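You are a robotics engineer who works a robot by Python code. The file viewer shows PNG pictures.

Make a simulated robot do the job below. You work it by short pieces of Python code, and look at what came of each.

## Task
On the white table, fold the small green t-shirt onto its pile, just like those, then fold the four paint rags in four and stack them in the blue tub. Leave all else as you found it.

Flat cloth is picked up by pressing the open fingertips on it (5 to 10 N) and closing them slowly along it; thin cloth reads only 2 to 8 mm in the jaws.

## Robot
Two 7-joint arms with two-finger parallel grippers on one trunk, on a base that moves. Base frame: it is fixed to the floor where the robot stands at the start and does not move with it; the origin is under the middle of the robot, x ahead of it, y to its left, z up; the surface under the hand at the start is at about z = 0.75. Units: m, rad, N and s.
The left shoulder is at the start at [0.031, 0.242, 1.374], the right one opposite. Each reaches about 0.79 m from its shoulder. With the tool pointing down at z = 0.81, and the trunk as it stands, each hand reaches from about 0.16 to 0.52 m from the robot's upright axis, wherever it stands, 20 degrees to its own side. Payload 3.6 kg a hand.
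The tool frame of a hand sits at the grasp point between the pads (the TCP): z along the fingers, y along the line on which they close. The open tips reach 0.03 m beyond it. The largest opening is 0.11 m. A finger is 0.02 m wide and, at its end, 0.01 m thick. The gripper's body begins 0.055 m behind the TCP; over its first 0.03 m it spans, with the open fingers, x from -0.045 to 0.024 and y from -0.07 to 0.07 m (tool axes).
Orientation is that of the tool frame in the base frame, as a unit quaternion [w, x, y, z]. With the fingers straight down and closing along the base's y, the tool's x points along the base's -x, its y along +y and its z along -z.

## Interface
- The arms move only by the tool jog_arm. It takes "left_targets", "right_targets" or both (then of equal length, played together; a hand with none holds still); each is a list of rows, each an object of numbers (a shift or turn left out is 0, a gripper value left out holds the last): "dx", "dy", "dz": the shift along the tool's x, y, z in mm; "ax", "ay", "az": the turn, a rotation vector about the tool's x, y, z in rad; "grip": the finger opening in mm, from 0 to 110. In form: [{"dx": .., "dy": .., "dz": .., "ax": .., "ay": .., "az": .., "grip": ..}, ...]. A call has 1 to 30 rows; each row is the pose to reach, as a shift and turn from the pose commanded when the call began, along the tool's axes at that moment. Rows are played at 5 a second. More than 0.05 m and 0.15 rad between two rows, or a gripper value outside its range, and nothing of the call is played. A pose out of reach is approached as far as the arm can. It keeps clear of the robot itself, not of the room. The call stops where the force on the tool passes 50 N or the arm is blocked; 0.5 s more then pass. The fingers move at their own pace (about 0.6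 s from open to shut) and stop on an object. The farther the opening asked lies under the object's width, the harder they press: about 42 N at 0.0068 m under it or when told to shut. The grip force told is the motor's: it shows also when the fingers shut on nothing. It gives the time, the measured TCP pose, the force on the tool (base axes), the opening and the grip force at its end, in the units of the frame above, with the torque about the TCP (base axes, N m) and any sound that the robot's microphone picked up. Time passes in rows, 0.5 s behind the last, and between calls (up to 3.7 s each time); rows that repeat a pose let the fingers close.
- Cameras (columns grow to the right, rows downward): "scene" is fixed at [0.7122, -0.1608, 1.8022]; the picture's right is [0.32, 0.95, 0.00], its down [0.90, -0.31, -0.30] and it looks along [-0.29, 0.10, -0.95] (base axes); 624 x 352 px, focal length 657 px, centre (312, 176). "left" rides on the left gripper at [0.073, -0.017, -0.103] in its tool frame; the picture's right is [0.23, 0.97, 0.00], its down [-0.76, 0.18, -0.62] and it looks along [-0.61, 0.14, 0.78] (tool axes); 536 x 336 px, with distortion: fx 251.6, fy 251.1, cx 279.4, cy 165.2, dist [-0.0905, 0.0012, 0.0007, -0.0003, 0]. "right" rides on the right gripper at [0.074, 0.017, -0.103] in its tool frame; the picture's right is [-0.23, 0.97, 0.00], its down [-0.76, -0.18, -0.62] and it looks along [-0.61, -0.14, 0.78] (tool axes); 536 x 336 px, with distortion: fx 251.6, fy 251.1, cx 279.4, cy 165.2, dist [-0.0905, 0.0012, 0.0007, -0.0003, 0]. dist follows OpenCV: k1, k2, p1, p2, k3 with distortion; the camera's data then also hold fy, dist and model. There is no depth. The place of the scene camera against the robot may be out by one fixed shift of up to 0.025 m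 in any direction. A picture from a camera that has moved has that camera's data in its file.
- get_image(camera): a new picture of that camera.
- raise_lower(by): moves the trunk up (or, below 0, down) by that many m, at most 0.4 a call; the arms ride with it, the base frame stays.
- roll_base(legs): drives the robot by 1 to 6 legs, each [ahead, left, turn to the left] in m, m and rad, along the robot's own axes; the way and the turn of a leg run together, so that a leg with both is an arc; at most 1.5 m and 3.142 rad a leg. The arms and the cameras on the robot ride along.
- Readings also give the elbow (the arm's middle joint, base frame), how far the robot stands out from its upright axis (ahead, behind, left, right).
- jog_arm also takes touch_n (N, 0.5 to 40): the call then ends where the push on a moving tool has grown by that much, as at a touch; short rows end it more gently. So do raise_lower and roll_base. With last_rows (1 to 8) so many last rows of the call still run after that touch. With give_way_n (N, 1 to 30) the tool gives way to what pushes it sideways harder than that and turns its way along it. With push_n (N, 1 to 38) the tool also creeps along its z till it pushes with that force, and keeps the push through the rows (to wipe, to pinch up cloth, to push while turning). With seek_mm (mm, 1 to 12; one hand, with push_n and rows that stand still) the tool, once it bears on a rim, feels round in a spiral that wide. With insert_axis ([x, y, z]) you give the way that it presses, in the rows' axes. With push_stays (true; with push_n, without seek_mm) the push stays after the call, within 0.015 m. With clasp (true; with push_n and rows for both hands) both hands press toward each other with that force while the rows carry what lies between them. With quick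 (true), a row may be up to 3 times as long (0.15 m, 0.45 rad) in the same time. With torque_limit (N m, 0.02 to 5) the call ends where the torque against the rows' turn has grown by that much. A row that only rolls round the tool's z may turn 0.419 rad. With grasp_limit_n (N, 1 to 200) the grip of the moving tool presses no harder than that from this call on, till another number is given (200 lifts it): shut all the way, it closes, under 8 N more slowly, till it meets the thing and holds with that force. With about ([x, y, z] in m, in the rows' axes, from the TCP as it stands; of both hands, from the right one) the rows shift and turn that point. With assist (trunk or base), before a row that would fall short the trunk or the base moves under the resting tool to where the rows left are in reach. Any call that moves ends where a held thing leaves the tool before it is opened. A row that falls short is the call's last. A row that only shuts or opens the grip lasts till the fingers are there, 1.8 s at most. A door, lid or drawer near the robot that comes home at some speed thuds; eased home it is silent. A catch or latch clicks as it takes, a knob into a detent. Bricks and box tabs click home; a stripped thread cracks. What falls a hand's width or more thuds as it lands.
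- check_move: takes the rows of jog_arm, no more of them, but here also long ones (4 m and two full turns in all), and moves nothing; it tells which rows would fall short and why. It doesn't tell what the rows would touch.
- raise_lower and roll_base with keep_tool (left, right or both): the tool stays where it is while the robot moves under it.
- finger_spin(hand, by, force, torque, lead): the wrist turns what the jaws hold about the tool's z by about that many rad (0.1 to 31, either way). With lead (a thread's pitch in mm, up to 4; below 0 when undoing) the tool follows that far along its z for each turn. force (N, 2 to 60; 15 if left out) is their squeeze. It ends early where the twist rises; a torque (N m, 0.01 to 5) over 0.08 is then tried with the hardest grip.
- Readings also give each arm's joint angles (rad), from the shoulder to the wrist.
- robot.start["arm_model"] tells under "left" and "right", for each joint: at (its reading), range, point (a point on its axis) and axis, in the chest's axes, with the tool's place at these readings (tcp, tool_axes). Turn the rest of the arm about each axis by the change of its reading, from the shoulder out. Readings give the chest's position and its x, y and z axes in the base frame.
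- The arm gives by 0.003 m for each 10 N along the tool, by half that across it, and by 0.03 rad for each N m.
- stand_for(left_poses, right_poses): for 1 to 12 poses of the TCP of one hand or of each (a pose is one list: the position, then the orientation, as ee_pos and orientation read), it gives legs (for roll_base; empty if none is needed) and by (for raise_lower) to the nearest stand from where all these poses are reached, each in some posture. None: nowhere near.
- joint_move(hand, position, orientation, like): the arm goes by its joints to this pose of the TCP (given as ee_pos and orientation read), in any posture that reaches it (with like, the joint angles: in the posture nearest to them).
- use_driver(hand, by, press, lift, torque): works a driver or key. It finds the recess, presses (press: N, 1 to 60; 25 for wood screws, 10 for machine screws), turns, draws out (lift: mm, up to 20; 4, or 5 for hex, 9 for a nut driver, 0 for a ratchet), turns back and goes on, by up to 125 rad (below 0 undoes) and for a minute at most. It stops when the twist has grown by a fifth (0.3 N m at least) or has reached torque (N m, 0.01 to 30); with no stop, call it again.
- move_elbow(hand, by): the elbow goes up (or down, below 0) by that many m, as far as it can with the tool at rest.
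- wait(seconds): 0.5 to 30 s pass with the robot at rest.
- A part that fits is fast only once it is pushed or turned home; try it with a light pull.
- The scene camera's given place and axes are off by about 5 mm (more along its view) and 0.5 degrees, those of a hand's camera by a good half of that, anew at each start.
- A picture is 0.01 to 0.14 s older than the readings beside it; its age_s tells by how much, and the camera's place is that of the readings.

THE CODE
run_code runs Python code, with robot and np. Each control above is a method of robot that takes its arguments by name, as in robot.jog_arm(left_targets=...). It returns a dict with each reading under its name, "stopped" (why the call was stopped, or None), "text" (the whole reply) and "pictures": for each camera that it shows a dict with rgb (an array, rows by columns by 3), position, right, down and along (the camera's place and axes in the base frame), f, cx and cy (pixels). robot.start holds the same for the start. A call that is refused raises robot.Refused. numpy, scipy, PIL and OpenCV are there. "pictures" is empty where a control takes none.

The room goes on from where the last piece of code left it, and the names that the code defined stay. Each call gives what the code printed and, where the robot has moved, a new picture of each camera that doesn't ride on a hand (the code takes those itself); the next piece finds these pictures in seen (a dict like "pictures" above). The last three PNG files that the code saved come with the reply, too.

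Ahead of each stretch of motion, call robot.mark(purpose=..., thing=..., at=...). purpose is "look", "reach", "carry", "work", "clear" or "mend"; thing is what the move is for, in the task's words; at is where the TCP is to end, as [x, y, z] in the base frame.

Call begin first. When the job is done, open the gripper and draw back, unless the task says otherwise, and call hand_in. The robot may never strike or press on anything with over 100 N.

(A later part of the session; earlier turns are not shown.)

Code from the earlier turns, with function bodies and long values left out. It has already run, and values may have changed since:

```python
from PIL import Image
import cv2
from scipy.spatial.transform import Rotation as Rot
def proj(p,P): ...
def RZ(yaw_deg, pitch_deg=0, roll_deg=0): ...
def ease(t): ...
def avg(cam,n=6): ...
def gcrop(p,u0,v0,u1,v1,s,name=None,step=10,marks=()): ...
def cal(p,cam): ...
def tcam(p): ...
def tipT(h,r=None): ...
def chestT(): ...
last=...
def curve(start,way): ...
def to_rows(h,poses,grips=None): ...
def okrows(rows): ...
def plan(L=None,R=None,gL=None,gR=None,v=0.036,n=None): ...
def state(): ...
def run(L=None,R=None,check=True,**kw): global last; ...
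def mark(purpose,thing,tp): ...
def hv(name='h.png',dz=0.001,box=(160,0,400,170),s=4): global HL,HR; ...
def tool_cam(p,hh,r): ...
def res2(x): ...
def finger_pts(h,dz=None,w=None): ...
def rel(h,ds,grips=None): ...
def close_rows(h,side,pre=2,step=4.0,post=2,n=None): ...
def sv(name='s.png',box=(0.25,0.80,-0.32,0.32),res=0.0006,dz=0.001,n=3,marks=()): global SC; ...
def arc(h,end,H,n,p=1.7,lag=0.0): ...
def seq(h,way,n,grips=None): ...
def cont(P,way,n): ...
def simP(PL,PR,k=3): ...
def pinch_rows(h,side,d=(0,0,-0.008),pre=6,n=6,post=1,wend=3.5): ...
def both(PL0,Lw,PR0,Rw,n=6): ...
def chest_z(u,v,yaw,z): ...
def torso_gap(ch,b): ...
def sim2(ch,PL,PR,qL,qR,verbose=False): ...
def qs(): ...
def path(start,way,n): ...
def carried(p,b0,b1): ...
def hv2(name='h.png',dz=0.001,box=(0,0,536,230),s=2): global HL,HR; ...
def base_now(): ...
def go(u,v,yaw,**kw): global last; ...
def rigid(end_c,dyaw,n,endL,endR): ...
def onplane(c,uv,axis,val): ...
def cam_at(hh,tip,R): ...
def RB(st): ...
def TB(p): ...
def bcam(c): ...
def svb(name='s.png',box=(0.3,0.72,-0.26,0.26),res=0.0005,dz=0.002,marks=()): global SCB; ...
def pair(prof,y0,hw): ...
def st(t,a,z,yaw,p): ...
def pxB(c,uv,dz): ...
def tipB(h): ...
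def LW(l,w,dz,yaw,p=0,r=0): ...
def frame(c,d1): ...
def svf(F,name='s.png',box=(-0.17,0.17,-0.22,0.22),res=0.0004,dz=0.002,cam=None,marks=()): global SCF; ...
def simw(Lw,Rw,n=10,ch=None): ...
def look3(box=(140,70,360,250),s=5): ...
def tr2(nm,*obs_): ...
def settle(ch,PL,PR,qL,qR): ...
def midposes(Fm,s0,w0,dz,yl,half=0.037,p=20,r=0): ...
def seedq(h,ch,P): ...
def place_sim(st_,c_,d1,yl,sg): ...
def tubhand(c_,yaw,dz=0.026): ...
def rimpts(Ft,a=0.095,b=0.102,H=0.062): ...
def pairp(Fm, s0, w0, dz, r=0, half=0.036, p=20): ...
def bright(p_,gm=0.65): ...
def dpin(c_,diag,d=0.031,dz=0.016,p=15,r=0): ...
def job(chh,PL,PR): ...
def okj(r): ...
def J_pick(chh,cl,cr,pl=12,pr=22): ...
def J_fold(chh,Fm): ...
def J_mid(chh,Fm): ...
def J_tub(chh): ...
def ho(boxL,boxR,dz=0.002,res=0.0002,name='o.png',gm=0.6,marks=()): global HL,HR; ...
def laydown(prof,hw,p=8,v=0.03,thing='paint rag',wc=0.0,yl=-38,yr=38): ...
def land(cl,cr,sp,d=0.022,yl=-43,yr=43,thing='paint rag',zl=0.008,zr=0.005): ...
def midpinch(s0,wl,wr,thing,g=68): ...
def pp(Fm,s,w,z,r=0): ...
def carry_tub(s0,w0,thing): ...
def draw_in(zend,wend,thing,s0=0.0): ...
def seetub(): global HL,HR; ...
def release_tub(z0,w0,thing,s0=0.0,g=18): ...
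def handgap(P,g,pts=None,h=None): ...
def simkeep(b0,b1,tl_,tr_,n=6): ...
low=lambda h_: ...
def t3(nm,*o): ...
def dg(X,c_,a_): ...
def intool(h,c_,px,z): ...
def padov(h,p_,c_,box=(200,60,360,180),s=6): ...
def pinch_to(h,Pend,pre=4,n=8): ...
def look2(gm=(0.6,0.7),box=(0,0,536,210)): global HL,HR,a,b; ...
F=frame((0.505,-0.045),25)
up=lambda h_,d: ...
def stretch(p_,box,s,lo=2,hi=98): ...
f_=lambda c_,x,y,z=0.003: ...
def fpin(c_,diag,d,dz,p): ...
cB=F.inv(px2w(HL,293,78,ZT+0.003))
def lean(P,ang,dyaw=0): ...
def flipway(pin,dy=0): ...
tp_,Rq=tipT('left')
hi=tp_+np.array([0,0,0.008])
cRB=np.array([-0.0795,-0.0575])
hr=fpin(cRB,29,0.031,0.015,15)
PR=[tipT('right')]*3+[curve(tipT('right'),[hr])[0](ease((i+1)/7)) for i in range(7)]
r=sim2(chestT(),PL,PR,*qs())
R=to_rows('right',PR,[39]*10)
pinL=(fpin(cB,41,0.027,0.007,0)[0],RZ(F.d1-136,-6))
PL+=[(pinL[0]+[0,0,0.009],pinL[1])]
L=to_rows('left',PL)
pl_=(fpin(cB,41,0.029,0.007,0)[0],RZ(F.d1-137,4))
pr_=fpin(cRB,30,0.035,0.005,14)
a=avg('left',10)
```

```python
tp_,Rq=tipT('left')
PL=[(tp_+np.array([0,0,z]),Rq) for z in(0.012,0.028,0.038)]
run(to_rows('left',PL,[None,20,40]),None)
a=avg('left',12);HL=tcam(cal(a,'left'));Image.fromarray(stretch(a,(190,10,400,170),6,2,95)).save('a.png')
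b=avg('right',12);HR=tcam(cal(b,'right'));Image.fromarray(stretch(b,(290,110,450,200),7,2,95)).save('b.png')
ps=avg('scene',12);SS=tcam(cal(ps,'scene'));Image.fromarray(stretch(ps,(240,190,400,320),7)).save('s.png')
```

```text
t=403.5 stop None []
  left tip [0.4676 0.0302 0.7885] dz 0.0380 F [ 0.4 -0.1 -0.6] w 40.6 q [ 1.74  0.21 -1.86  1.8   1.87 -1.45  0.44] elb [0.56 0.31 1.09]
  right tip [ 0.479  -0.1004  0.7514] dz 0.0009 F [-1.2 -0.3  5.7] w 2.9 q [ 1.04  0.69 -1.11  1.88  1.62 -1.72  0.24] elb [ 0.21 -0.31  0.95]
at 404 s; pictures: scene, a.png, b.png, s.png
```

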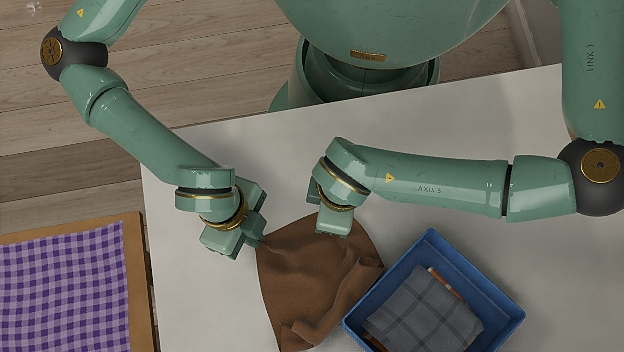

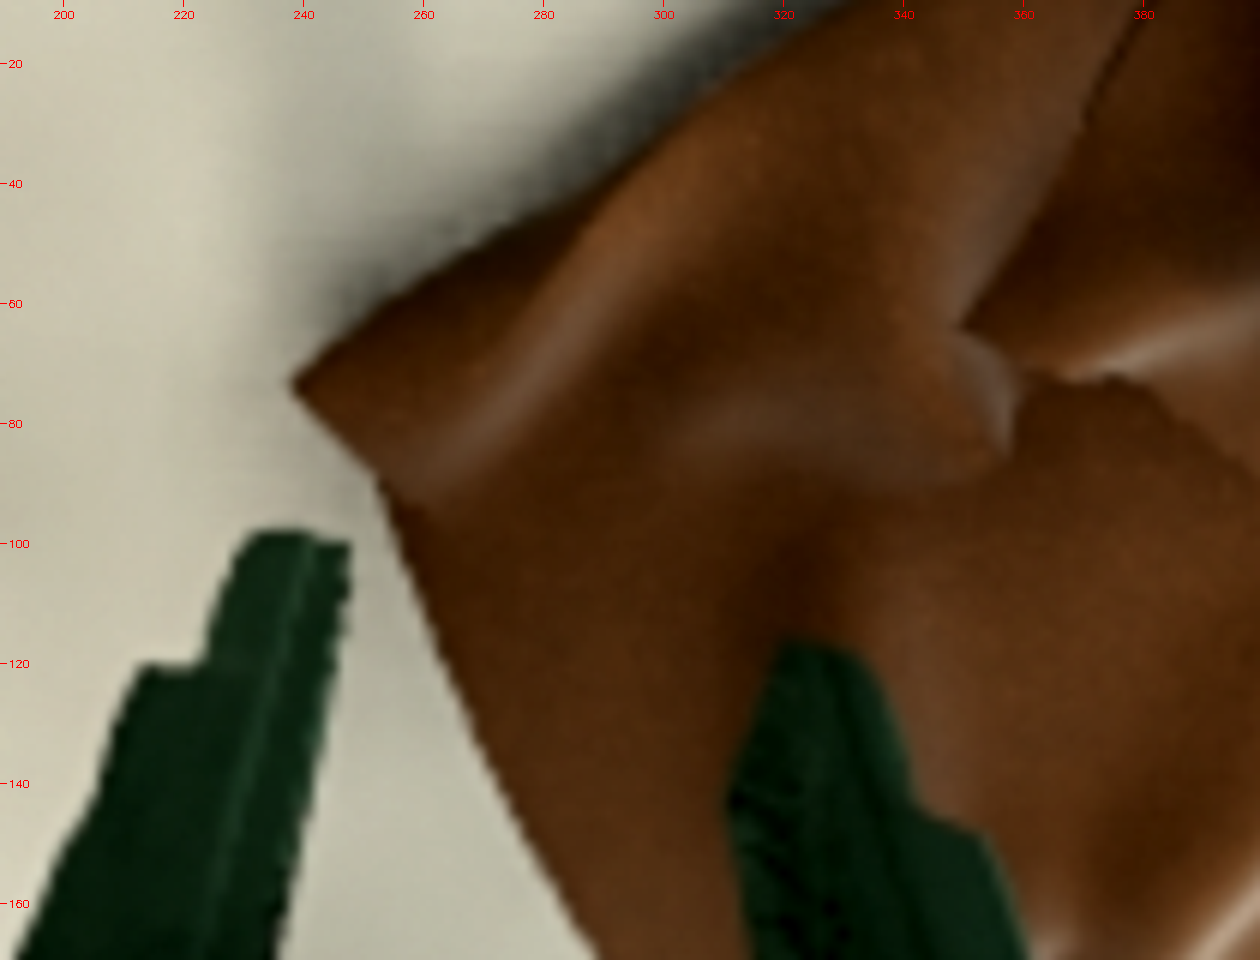

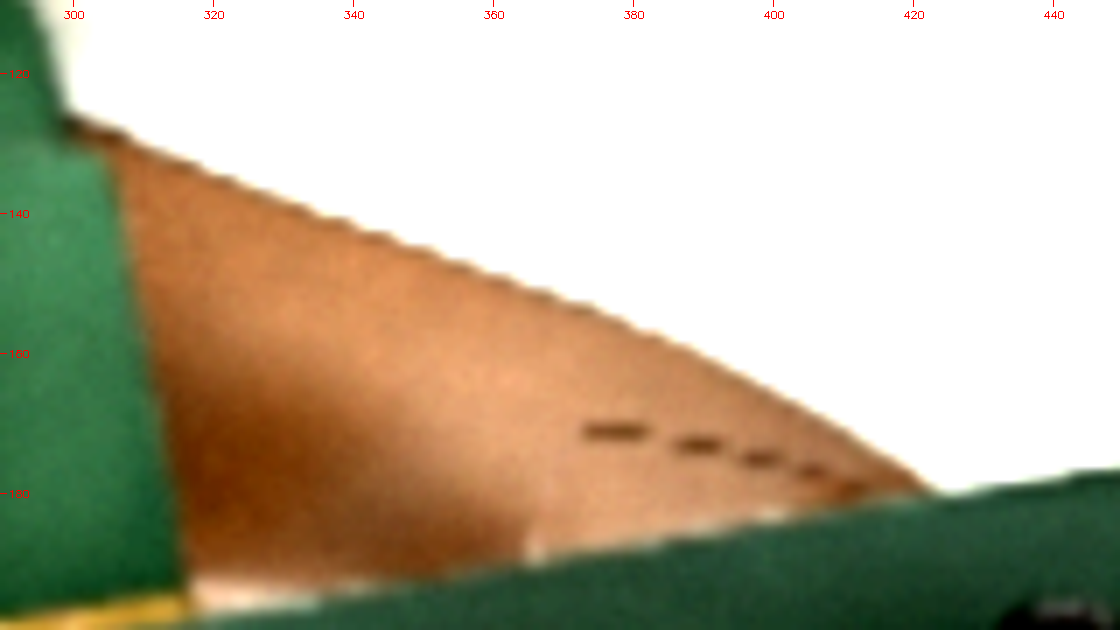

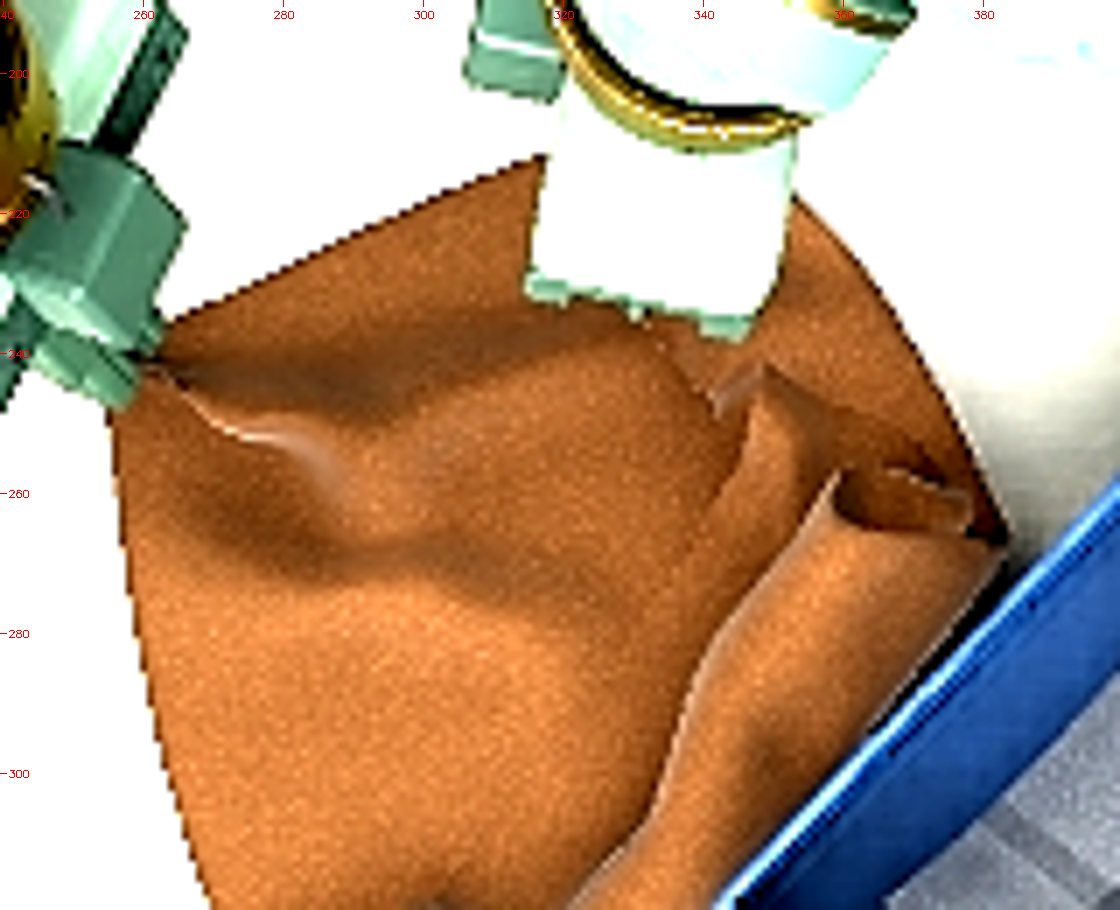

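```python
print('R near',f_(HR,374,171),f_(HR,398,175),f_(HR,412,179),'side',f_(HR,366,187),'corner?',f_(HR,367,170),'bottom edge',f_(HR,380,157,0.002),f_(HR,420,178,0.002))
print('S side',f_(SS,330,234),f_(SS,336,241),f_(SS,341,248),'edge',f_(SS,317,212,0.002),'fold',f_(SS,353,218,0.006),f_(SS,372,243,0.006))
print('L fold end',f_(HL,238,74,0.006),'edge',f_(HL,252,90),f_(HL,289,170),'fold',f_(HL,330,11,0.006),'ridge',f_(HL,357,85,0.008),'LT',f_(HL,348,64,0.01),'tip',F.inv(tipT('left')[0]).round(4),F.inv(tipT('right')[0]).round(4))
a=avg('left',30);g=a['rgb'].astype(float)[...,0];hp=cv2.GaussianBlur(g,(0,0),0.8)-cv2.GaussianBlur(g,(0,0),4)
q=dict(a);q['rgb']=np.repeat(np.clip(128+hp*28,0,255)[...,None],3,2).astype(np.uint8);Image.fromarray(gcrop(q,220,40,380,170,7,step=20)).save('a.png')
```

```text
R near [-0.0218  0.0457] [-0.0214  0.0693] [-0.0191  0.086 ] side [0.0002 0.0527] corner? [-0.0217  0.0393] bottom edge [-0.037   0.0409] [-0.0208  0.0939]
S side [0.017  0.0646] [0.032  0.0657] [0.046  0.0654] edge [-0.0256  0.0691] fold [0.0178 0.1105] [0.069  0.1106]
L fold end [-0.016   0.1137] edge [-0.0165  0.0987] [-0.0357  0.0207] fold [0.0506 0.1143] ridge [0.0455 0.0658] LT [0.0463 0.0828] tip [-0.0021  0.084 ] [-0.047  -0.0393]
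at 404 s; pictures: a.png
```

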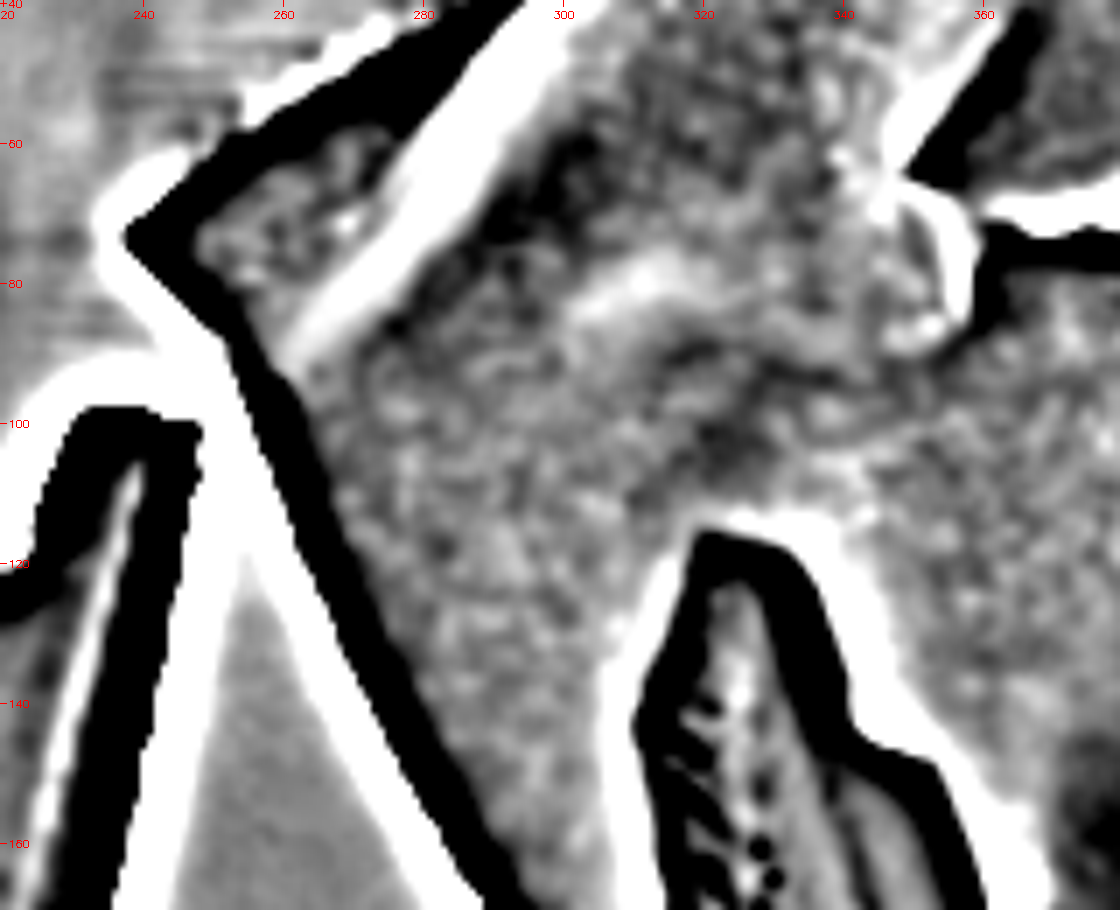

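```python
cB=np.array([-0.021,0.050]);ctr=fpin(cB,50,0.038,0.007,0)[0];pl_=(ctr,RZ(F.d1-130,8))
mark('mend','brown paint rag',pl_)
PL=path(tipT('left'),[(ctr+[0,0,0.008],pl_[1])],2)
L=to_rows('left',PL+[pl_]*5+[pl_]*10,[43]*7+[max(0.0,43*(1-(i+1)/9)) for i in range(10)])
run(L,None,push_n=9)
a=avg('left',10);Image.fromarray(stretch(a,(200,30,380,180),6,2,90)).save('a.png')
```

```text
t=409.1 stop None []
  left tip [0.4746 0.0273 0.7531] dz 0.0026 F [ 1.9  1.6 12. ] w 3.2 q [ 1.64  0.24 -1.87  1.78  1.71 -1.34  0.5 ] elb [0.55 0.32 1.06]
  right tip [ 0.4787 -0.1001  0.7515] dz 0.0010 F [ 0.3 -0.5  4.1] w 2.9 q [ 1.04  0.69 -1.11  1.89  1.62 -1.72  0.24] elb [ 0.21 -0.31  0.95]
at 409 s; pictures: scene, a.png
```

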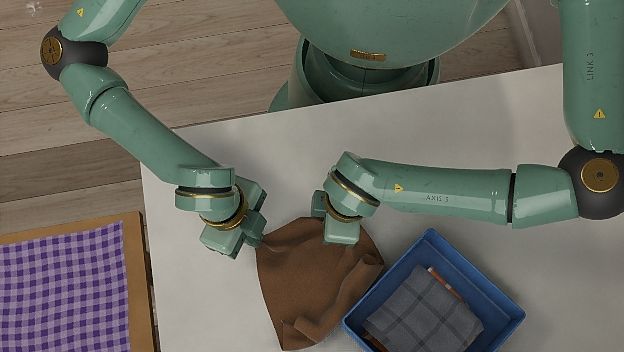

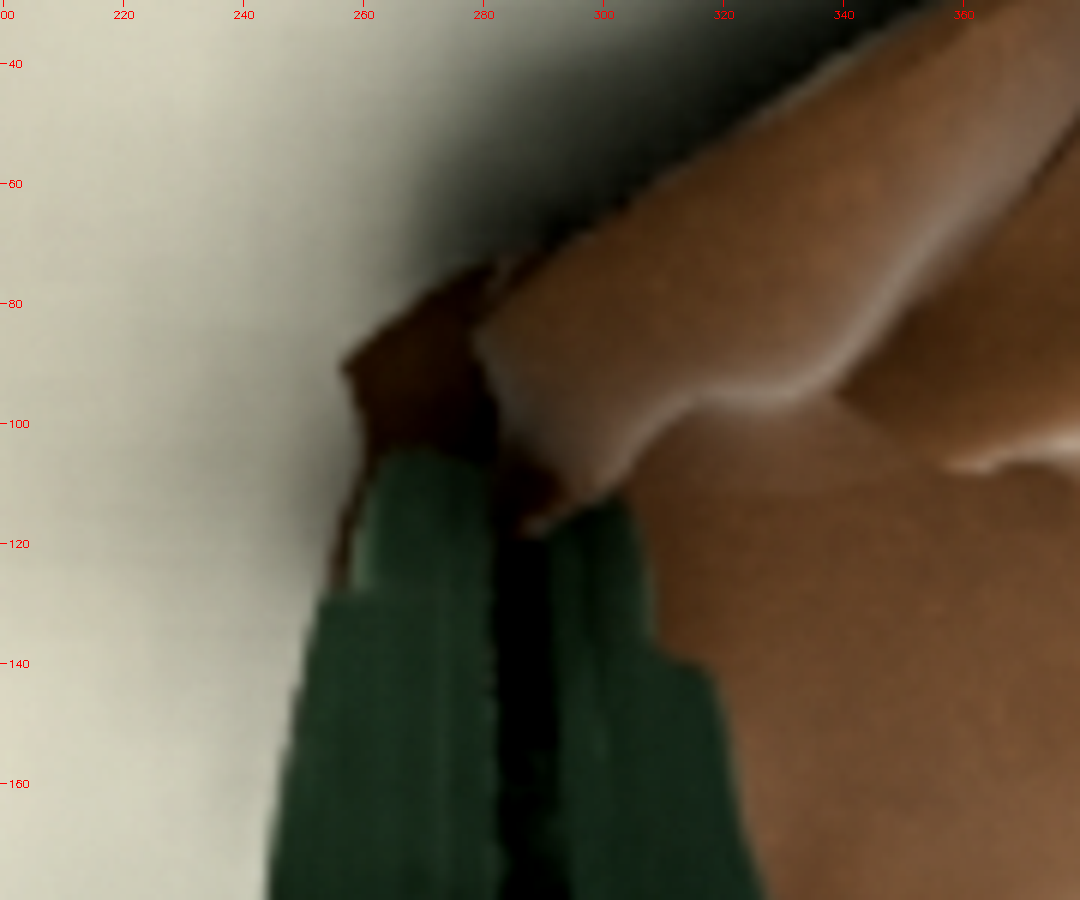

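```python
Lw=[F(0.003,0.082,0.04,-112,12)]
run(*plan(Lw,None,n=4))
a=avg('left',10);Image.fromarray(stretch(a,(190,10,400,170),5,2,95)).save('a.png')
b=avg('right',10);Image.fromarray(stretch(b,(290,110,480,205),6,2,95)).save('b.png')
ps=avg('scene',10);Image.fromarray(stretch(ps,(240,190,400,320),6)).save('s.png')
```

```text
t=410.4 stop None []
  left tip [0.4729 0.0299 0.7864] dz 0.0359 F [ 1.1 -5.4 -2.6] w 2.9 q [ 1.71  0.3  -1.86  1.92  1.65 -1.32  0.89] elb [0.56 0.34 1.08]
  right tip [ 0.4784 -0.0984  0.7512] dz 0.0007 F [-0.7  3.9  5.4] w 2.9 q [ 1.04  0.69 -1.11  1.89  1.62 -1.72  0.24] elb [ 0.21 -0.31  0.95]
at 410 s; pictures: scene, a.png, b.png, s.png
```

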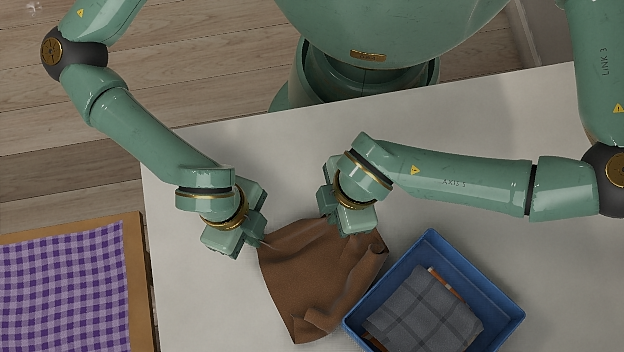

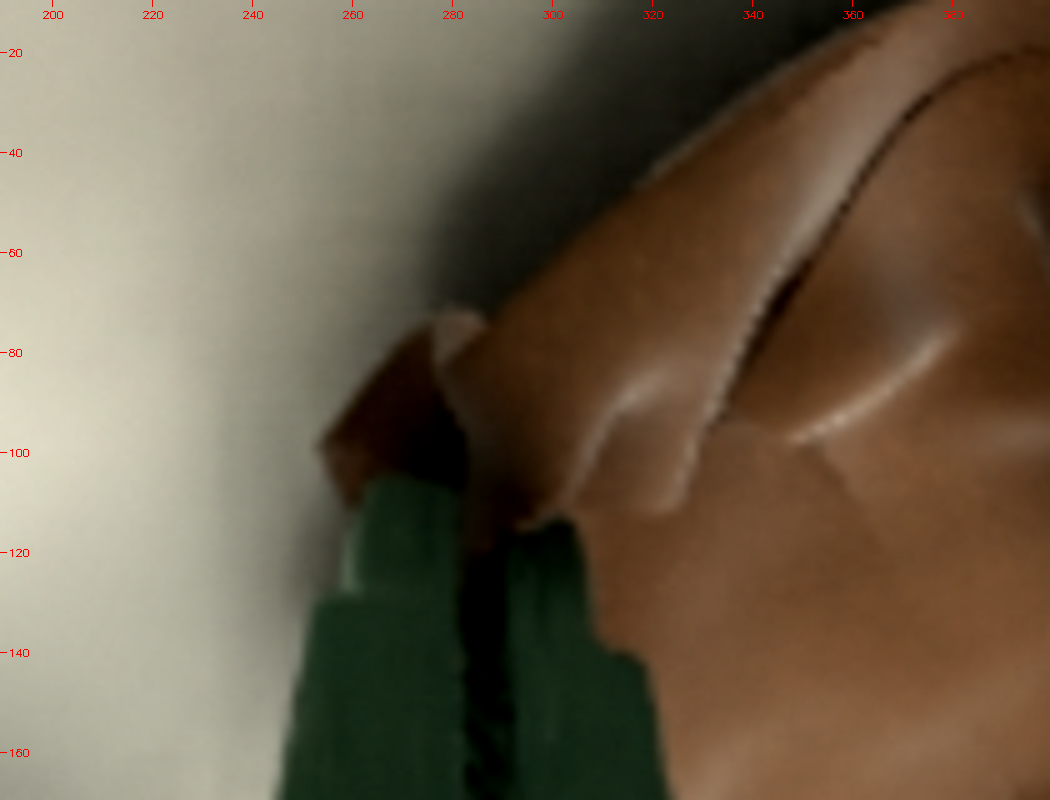

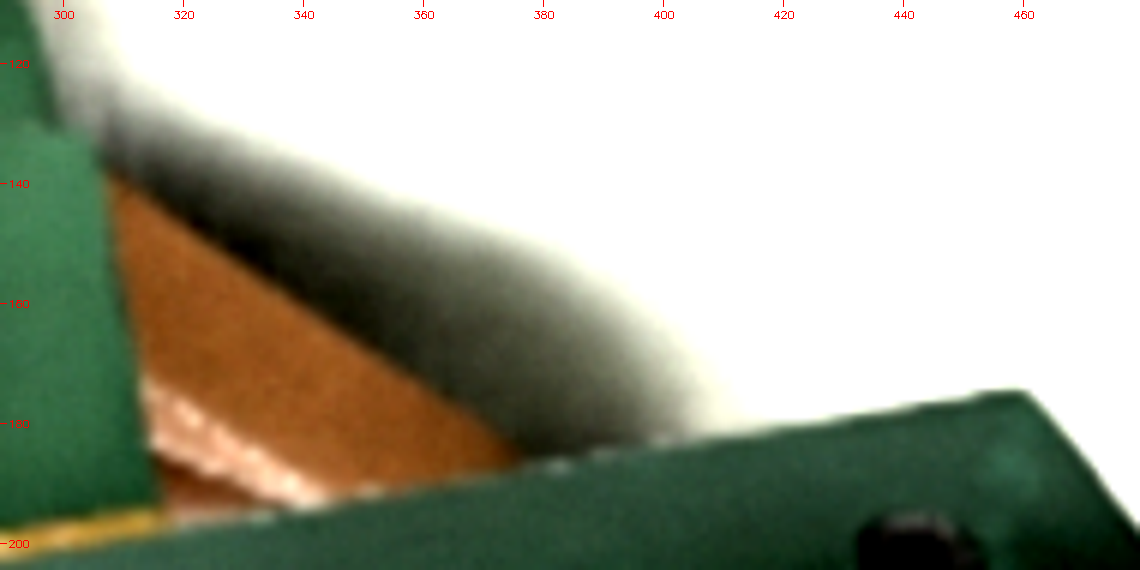

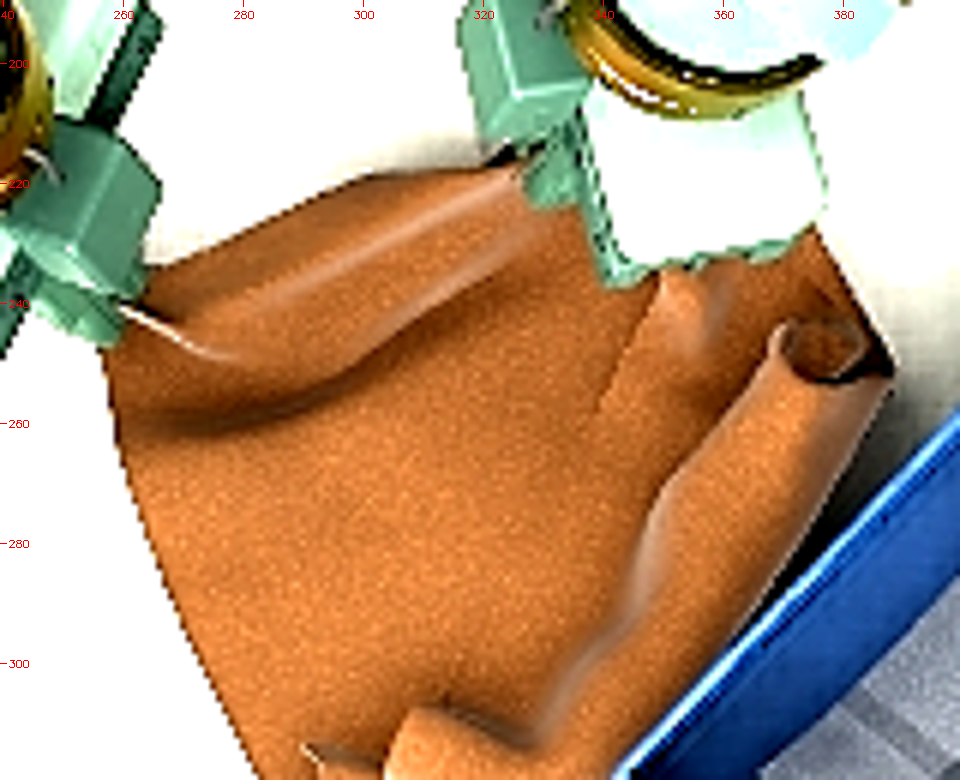

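```python
tp_,Rq=tipT('left')
run(to_rows('left',[(tp_,Rq)]*3,[0,0,0]),None,grasp_limit_n=4)
print([l for l in last['text'].split('\n') if 'left_grip' in l])
Lw=[F(0.012,0.112,0.04,-100,14)]
PL=path(tipT('left'),Lw,6)
run(to_rows('left',PL),None,touch_n=12)
print([l for l in last['text'].split('\n') if 'left_grip' in l])
a=avg('left',10);Image.fromarray(stretch(a,(190,10,400,170),5,2,95)).save('a.png')
ps=avg('scene',10);Image.fromarray(stretch(ps,(240,180,410,320),6)).save('s.png')
```

```text
t=411.1 stop None []
  left tip [0.4735 0.0306 0.7873] dz 0.0368 F [ 0.5 -2.9 -1.3] w 3.8 q [ 1.72  0.3  -1.86  1.92  1.66 -1.32  0.89] elb [0.56 0.34 1.08]
  right tip [ 0.4786 -0.0988  0.7512] dz 0.0007 F [-0.8  3.3  5.4] w 2.9 q [ 1.04  0.69 -1.11  1.89  1.62 -1.72  0.24] elb [ 0.21 -0.31  0.95]
['left_gripper_width: 0.0038', 'left_grip_force: 7.0']
t=412.9 stop None []
  left tip [0.468  0.0619 0.7901] dz 0.0396 F [ 0.5 -0.  -0.5] w 3.2 q [ 1.73  0.39 -1.89  2.07  1.54 -1.33  1.2 ] elb [0.56 0.37 1.09]
  right tip [ 0.4787 -0.1     0.7514] dz 0.0009 F [-0.3  1.3  5.6] w 2.9 q [ 1.04  0.69 -1.11  1.89  1.62 -1.72  0.24] elb [ 0.21 -0.31  0.95]
['left_gripper_width: 0.0032', 'left_grip_force: 4.9']
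at 413 s; pictures: scene, a.png, s.png
```

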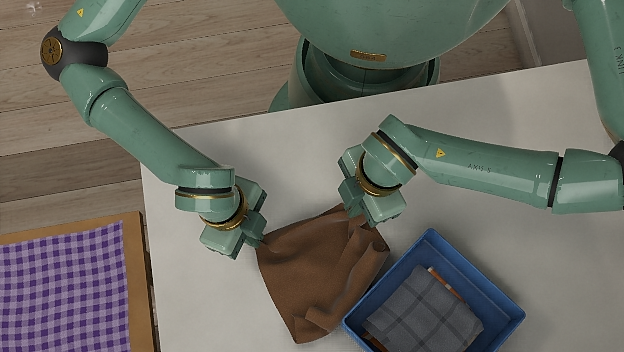

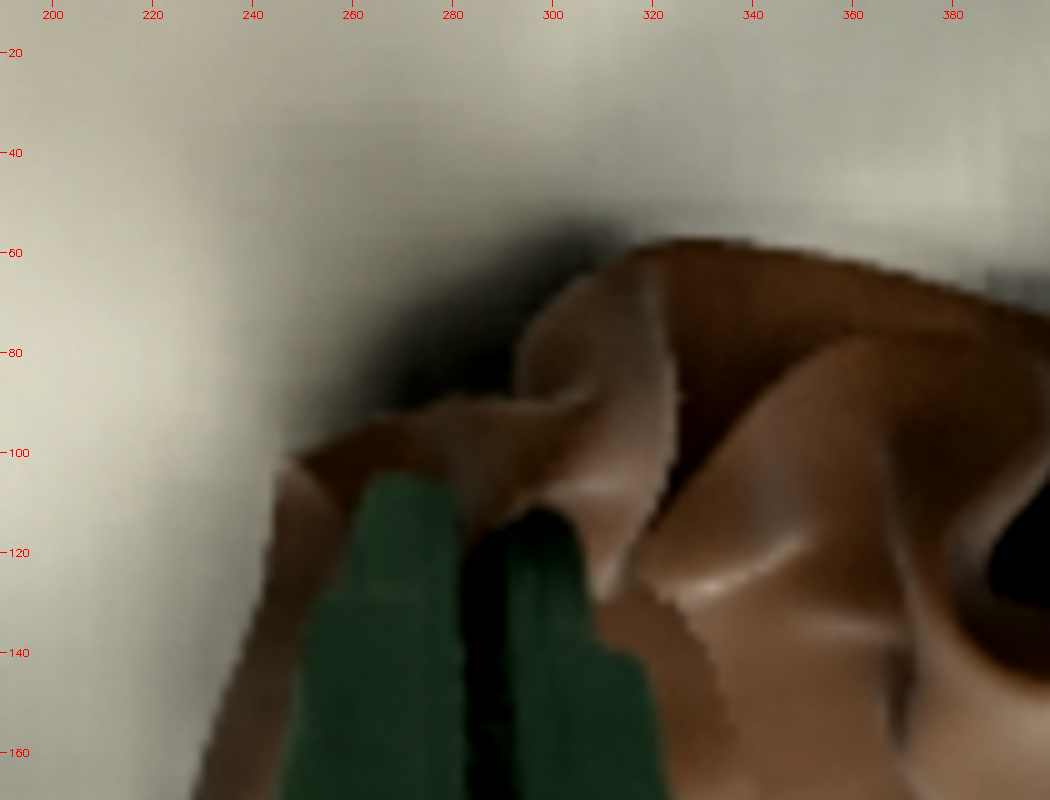

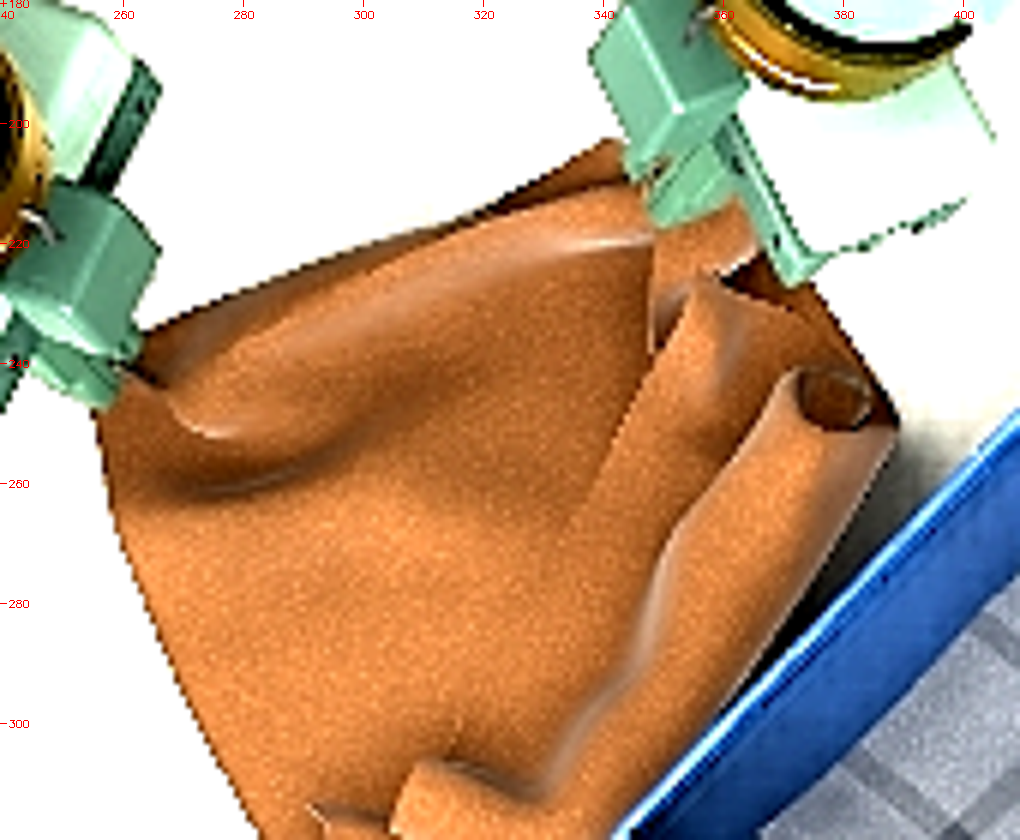

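```python
Lw=[F(-0.004,0.13,0.03,-80,13),F(-0.018,0.14,0.022,-62,12)];Rw=[F(-0.056,-0.049,0.008,30,14),F(-0.07,-0.068,0.01,30,14)]
r=simw(Lw,Rw,8);print(r)
L,R=plan(Lw,Rw,n=8)
run(L,R,touch_n=12)
print([l for l in last['text'].split('\n') if 'left_grip' in l])
a=avg('left',10);Image.fromarray(stretch(a,(170,30,400,190),5,2,95)).save('a.png')
ps=avg('scene',10);Image.fromarray(stretch(ps,(210,160,410,320),5)).save('s.png')
```

```text
({'e': 0.0, 'gap': 0.112, 'vmax': 0.444, 'tg': 0.086, 'zmin': 0.891, 'lim': 0.369, 'umax': 0.623}, [0.171, 0.176, 0.183, 0.191, 0.198, 0.205, 0.211, 0.215])
t=415.2 stop None []
  left tip [0.4309 0.0711 0.7726] dz 0.0221 F [  2.4 -10.2  -0.8] w 3.8 q [ 1.73  0.23 -1.97  2.14  1.51 -1.52  2.19] elb [0.56 0.32 1.09]
  right tip [ 0.4696 -0.1329  0.7584] dz 0.0079 F [-1.7 10.   0.6] w 3.2 q [ 1.05  0.77 -1.08  1.89  1.69 -1.72  0.17] elb [ 0.19 -0.32  0.96]
['left_gripper_width: 0.0038', 'left_grip_force: 7.1']
at 415 s; pictures: scene, a.png, s.png
```

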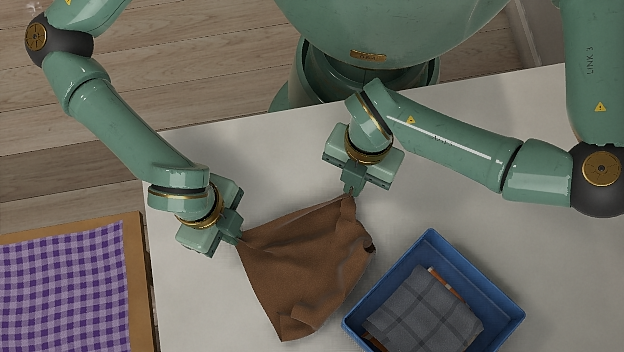

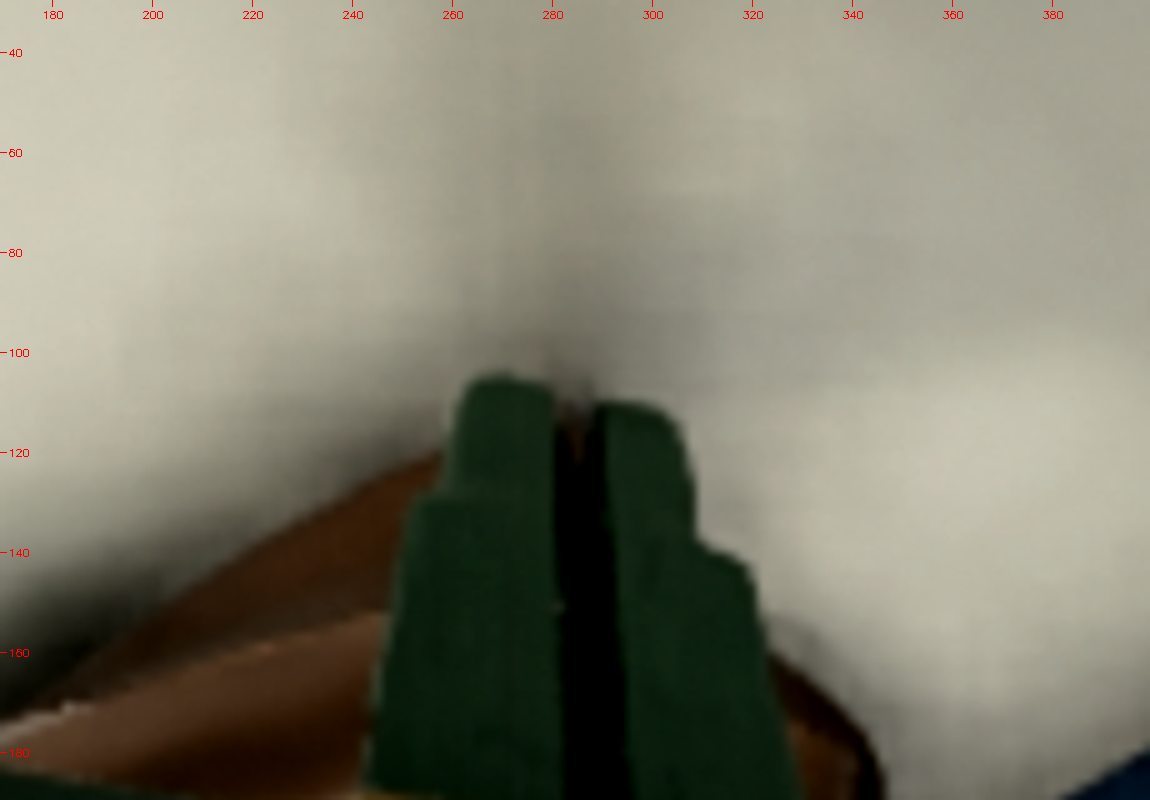

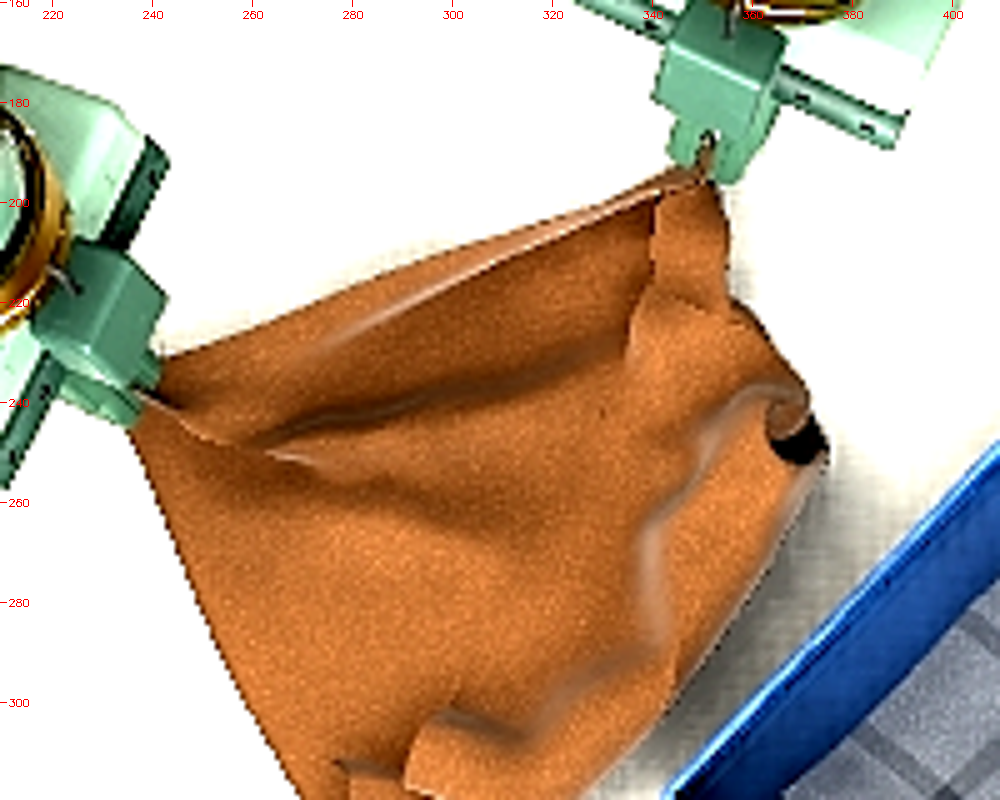

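```python
Lw=[F(-0.03,0.128,0.07,-58,12),F(-0.075,0.11,0.20,-50,12),F(-0.11,0.098,0.33,-45,12)];Rw=[F(-0.074,-0.066,0.065,32,13),F(-0.093,-0.086,0.20,35,10),F(-0.11,-0.10,0.327,38,8)]
print(simw(Lw,Rw,10))
tp_,Rq=tipT('left');run(to_rows('left',[(tp_+[0.001,-0.004,0],Rq)]*2,[0,0]),None,grasp_limit_n=200)
mark('work','brown paint rag',Lw[-1])
run(*plan(Lw,Rw,v=0.036));look2((0.75,0.8));Image.fromarray(gcrop(bright(avg('scene',6),0.8),140,50,360,240,5,step=25)).save('a.png')
```

```text
({'e': 0.0, 'gap': 0.094, 'vmax': 0.444, 'tg': 0.017, 'zmin': 0.912, 'lim': 0.139, 'umax': 0.617}, [0.204, 0.199, 0.195, 0.194, 0.195, 0.196, 0.197, 0.197, 0.198, 0.198])
t=415.8 stop None []
  left tip [0.4317 0.0678 0.7722] dz 0.0217 F [ 2.  -7.1 -0.6] w 2.6 q [ 1.73  0.22 -1.97  2.12  1.52 -1.52  2.17] elb [0.56 0.32 1.08]
  right tip [ 0.4698 -0.1344  0.7581] dz 0.0076 F [-1.2  7.2  0.3] w 2.9 q [ 1.05  0.78 -1.08  1.89  1.69 -1.72  0.16] elb [ 0.19 -0.32  0.96]
t=418.2 stop None []
  left tip [ 0.3623 -0.0031  1.0797] dz 0.3292 F [ 0.6 -0.1 -0.3] w 2.6 q [ 2.49 -0.04 -1.52  1.79  2.63 -1.82  2.39] elb [0.46 0.26 1.31]
  right tip [ 0.447  -0.1804  1.0781] dz 0.3276 F [-0.1 -0.  -0.5] w 2.9 q [ 2.01  0.85 -1.25  1.81  2.8  -2.4   0.52] elb [ 0.21 -0.35  1.17]
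at 419 s; pictures: scene, h.png, a.png
```

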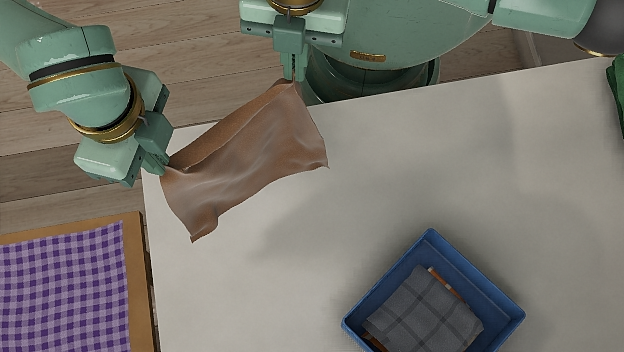

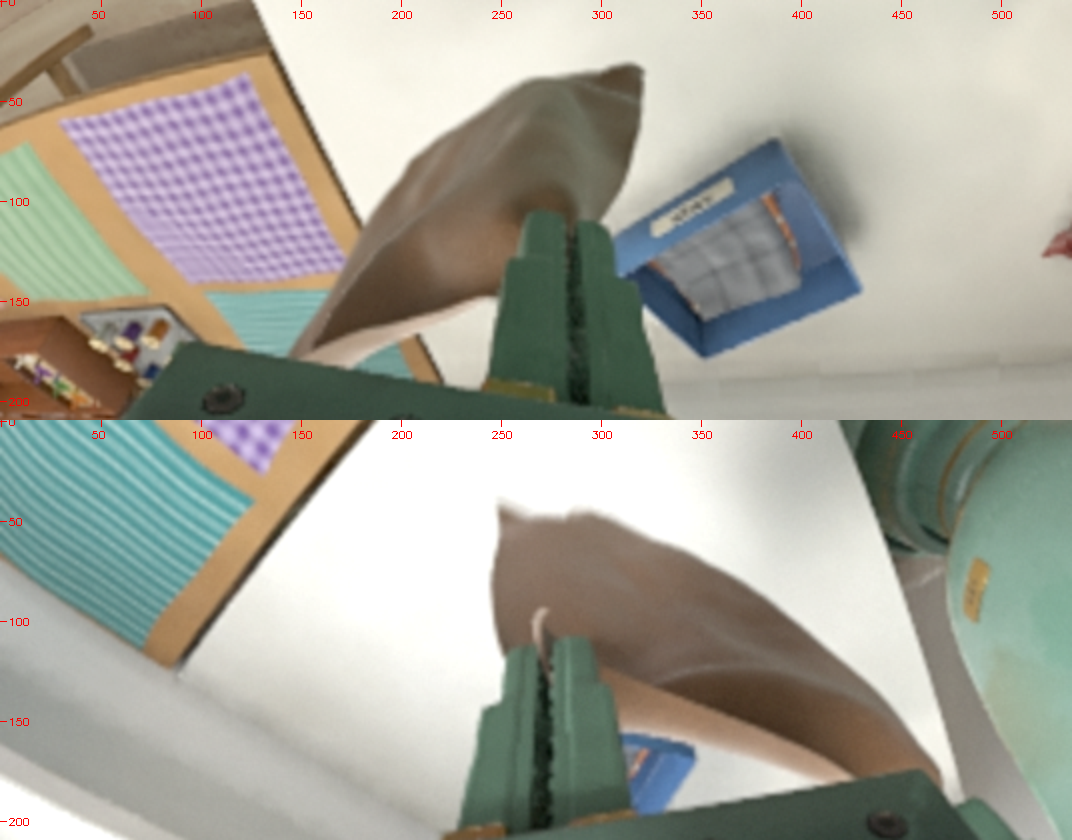

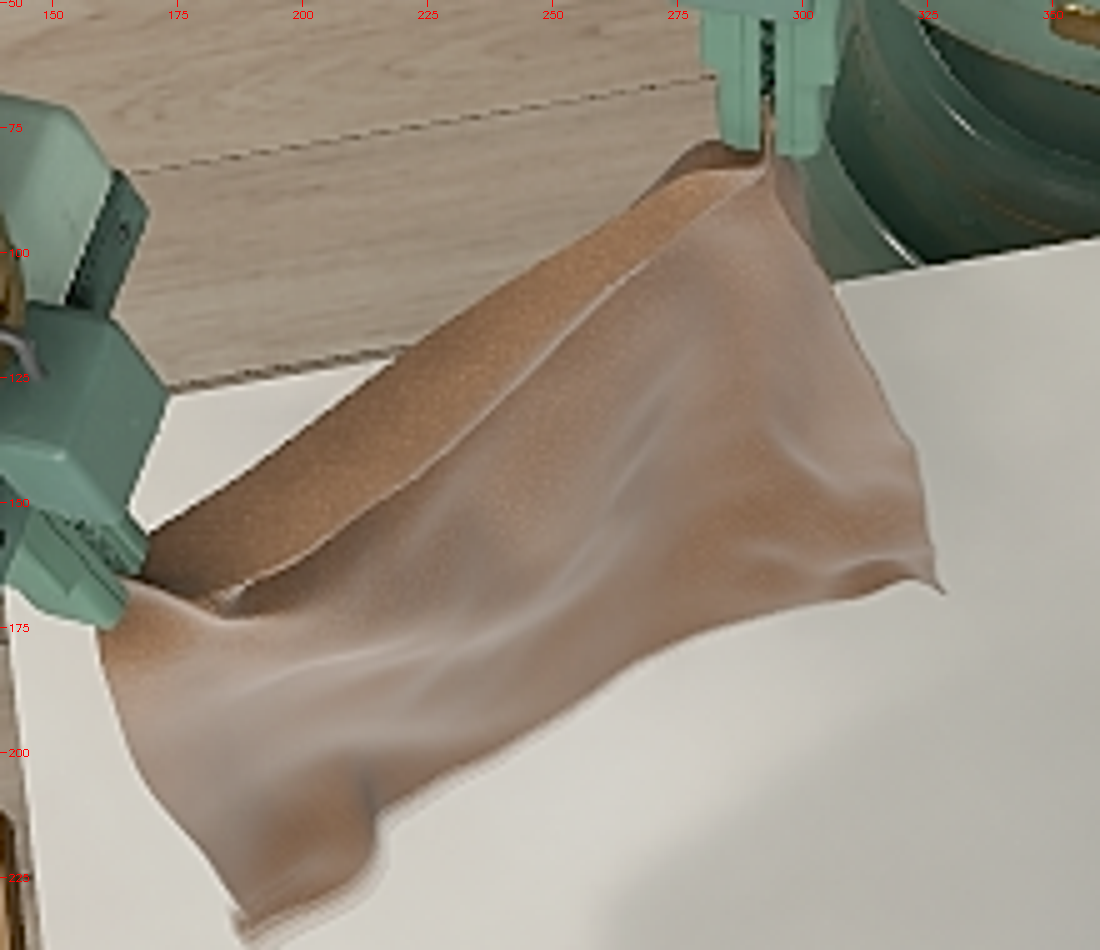

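```python
ps=avg('scene',3);SS=tcam(cal(ps,'scene'));look2((0.8,0.9))
Image.fromarray(np.vstack([gcrop(a,160,10,400,130,4,step=20),gcrop(b,220,10,460,130,4,step=20)])).save('h.png')
Image.fromarray(gcrop(bright(ps,0.8),160,110,360,255,5,step=20)).save('a.png')
```

```text
at 421 s; pictures: h.png, a.png
```

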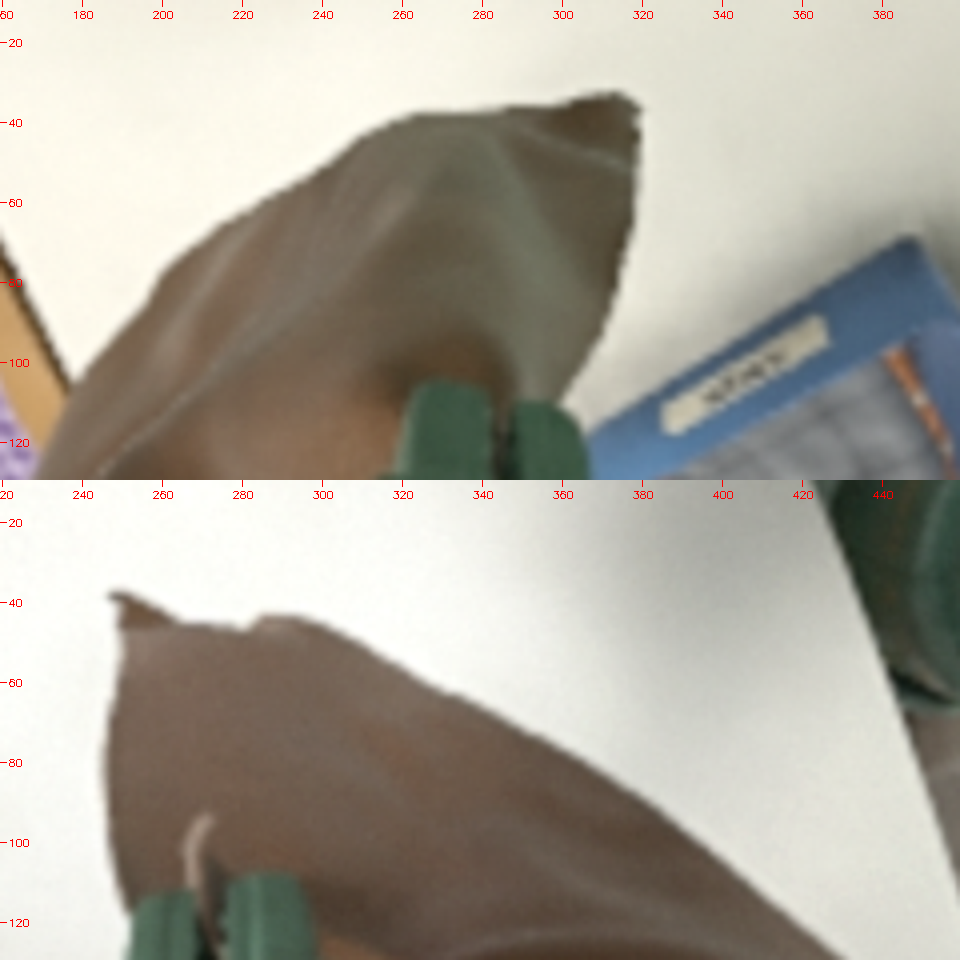

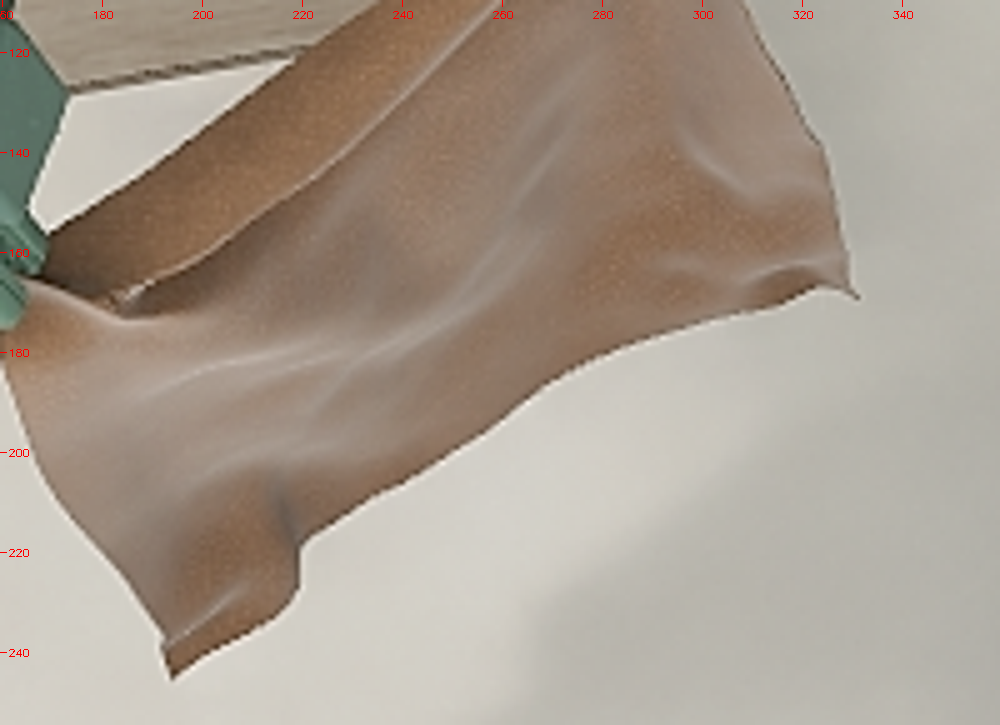

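```python
tr2('RB',(SS,193.5,245),(HR,247,38));tr2('LB',(SS,331,169),(HL,319,37));tr2('notch',(SS,219,220),(HR,283,45))
```

```text
RB F [-0.0716 -0.1219] dz 0.0962 T [ 0.492 -0.186] res [0.0013 0.0013]
LB F [-0.0491  0.1117] dz 0.0948 T [0.413 0.035] res [0.0002 0.0002]
notch F [-0.082  -0.0718] dz 0.0939 T [ 0.461 -0.145] res [0.0001 0.0001]
at 421 s; pictures: none, as the robot has not moved
```

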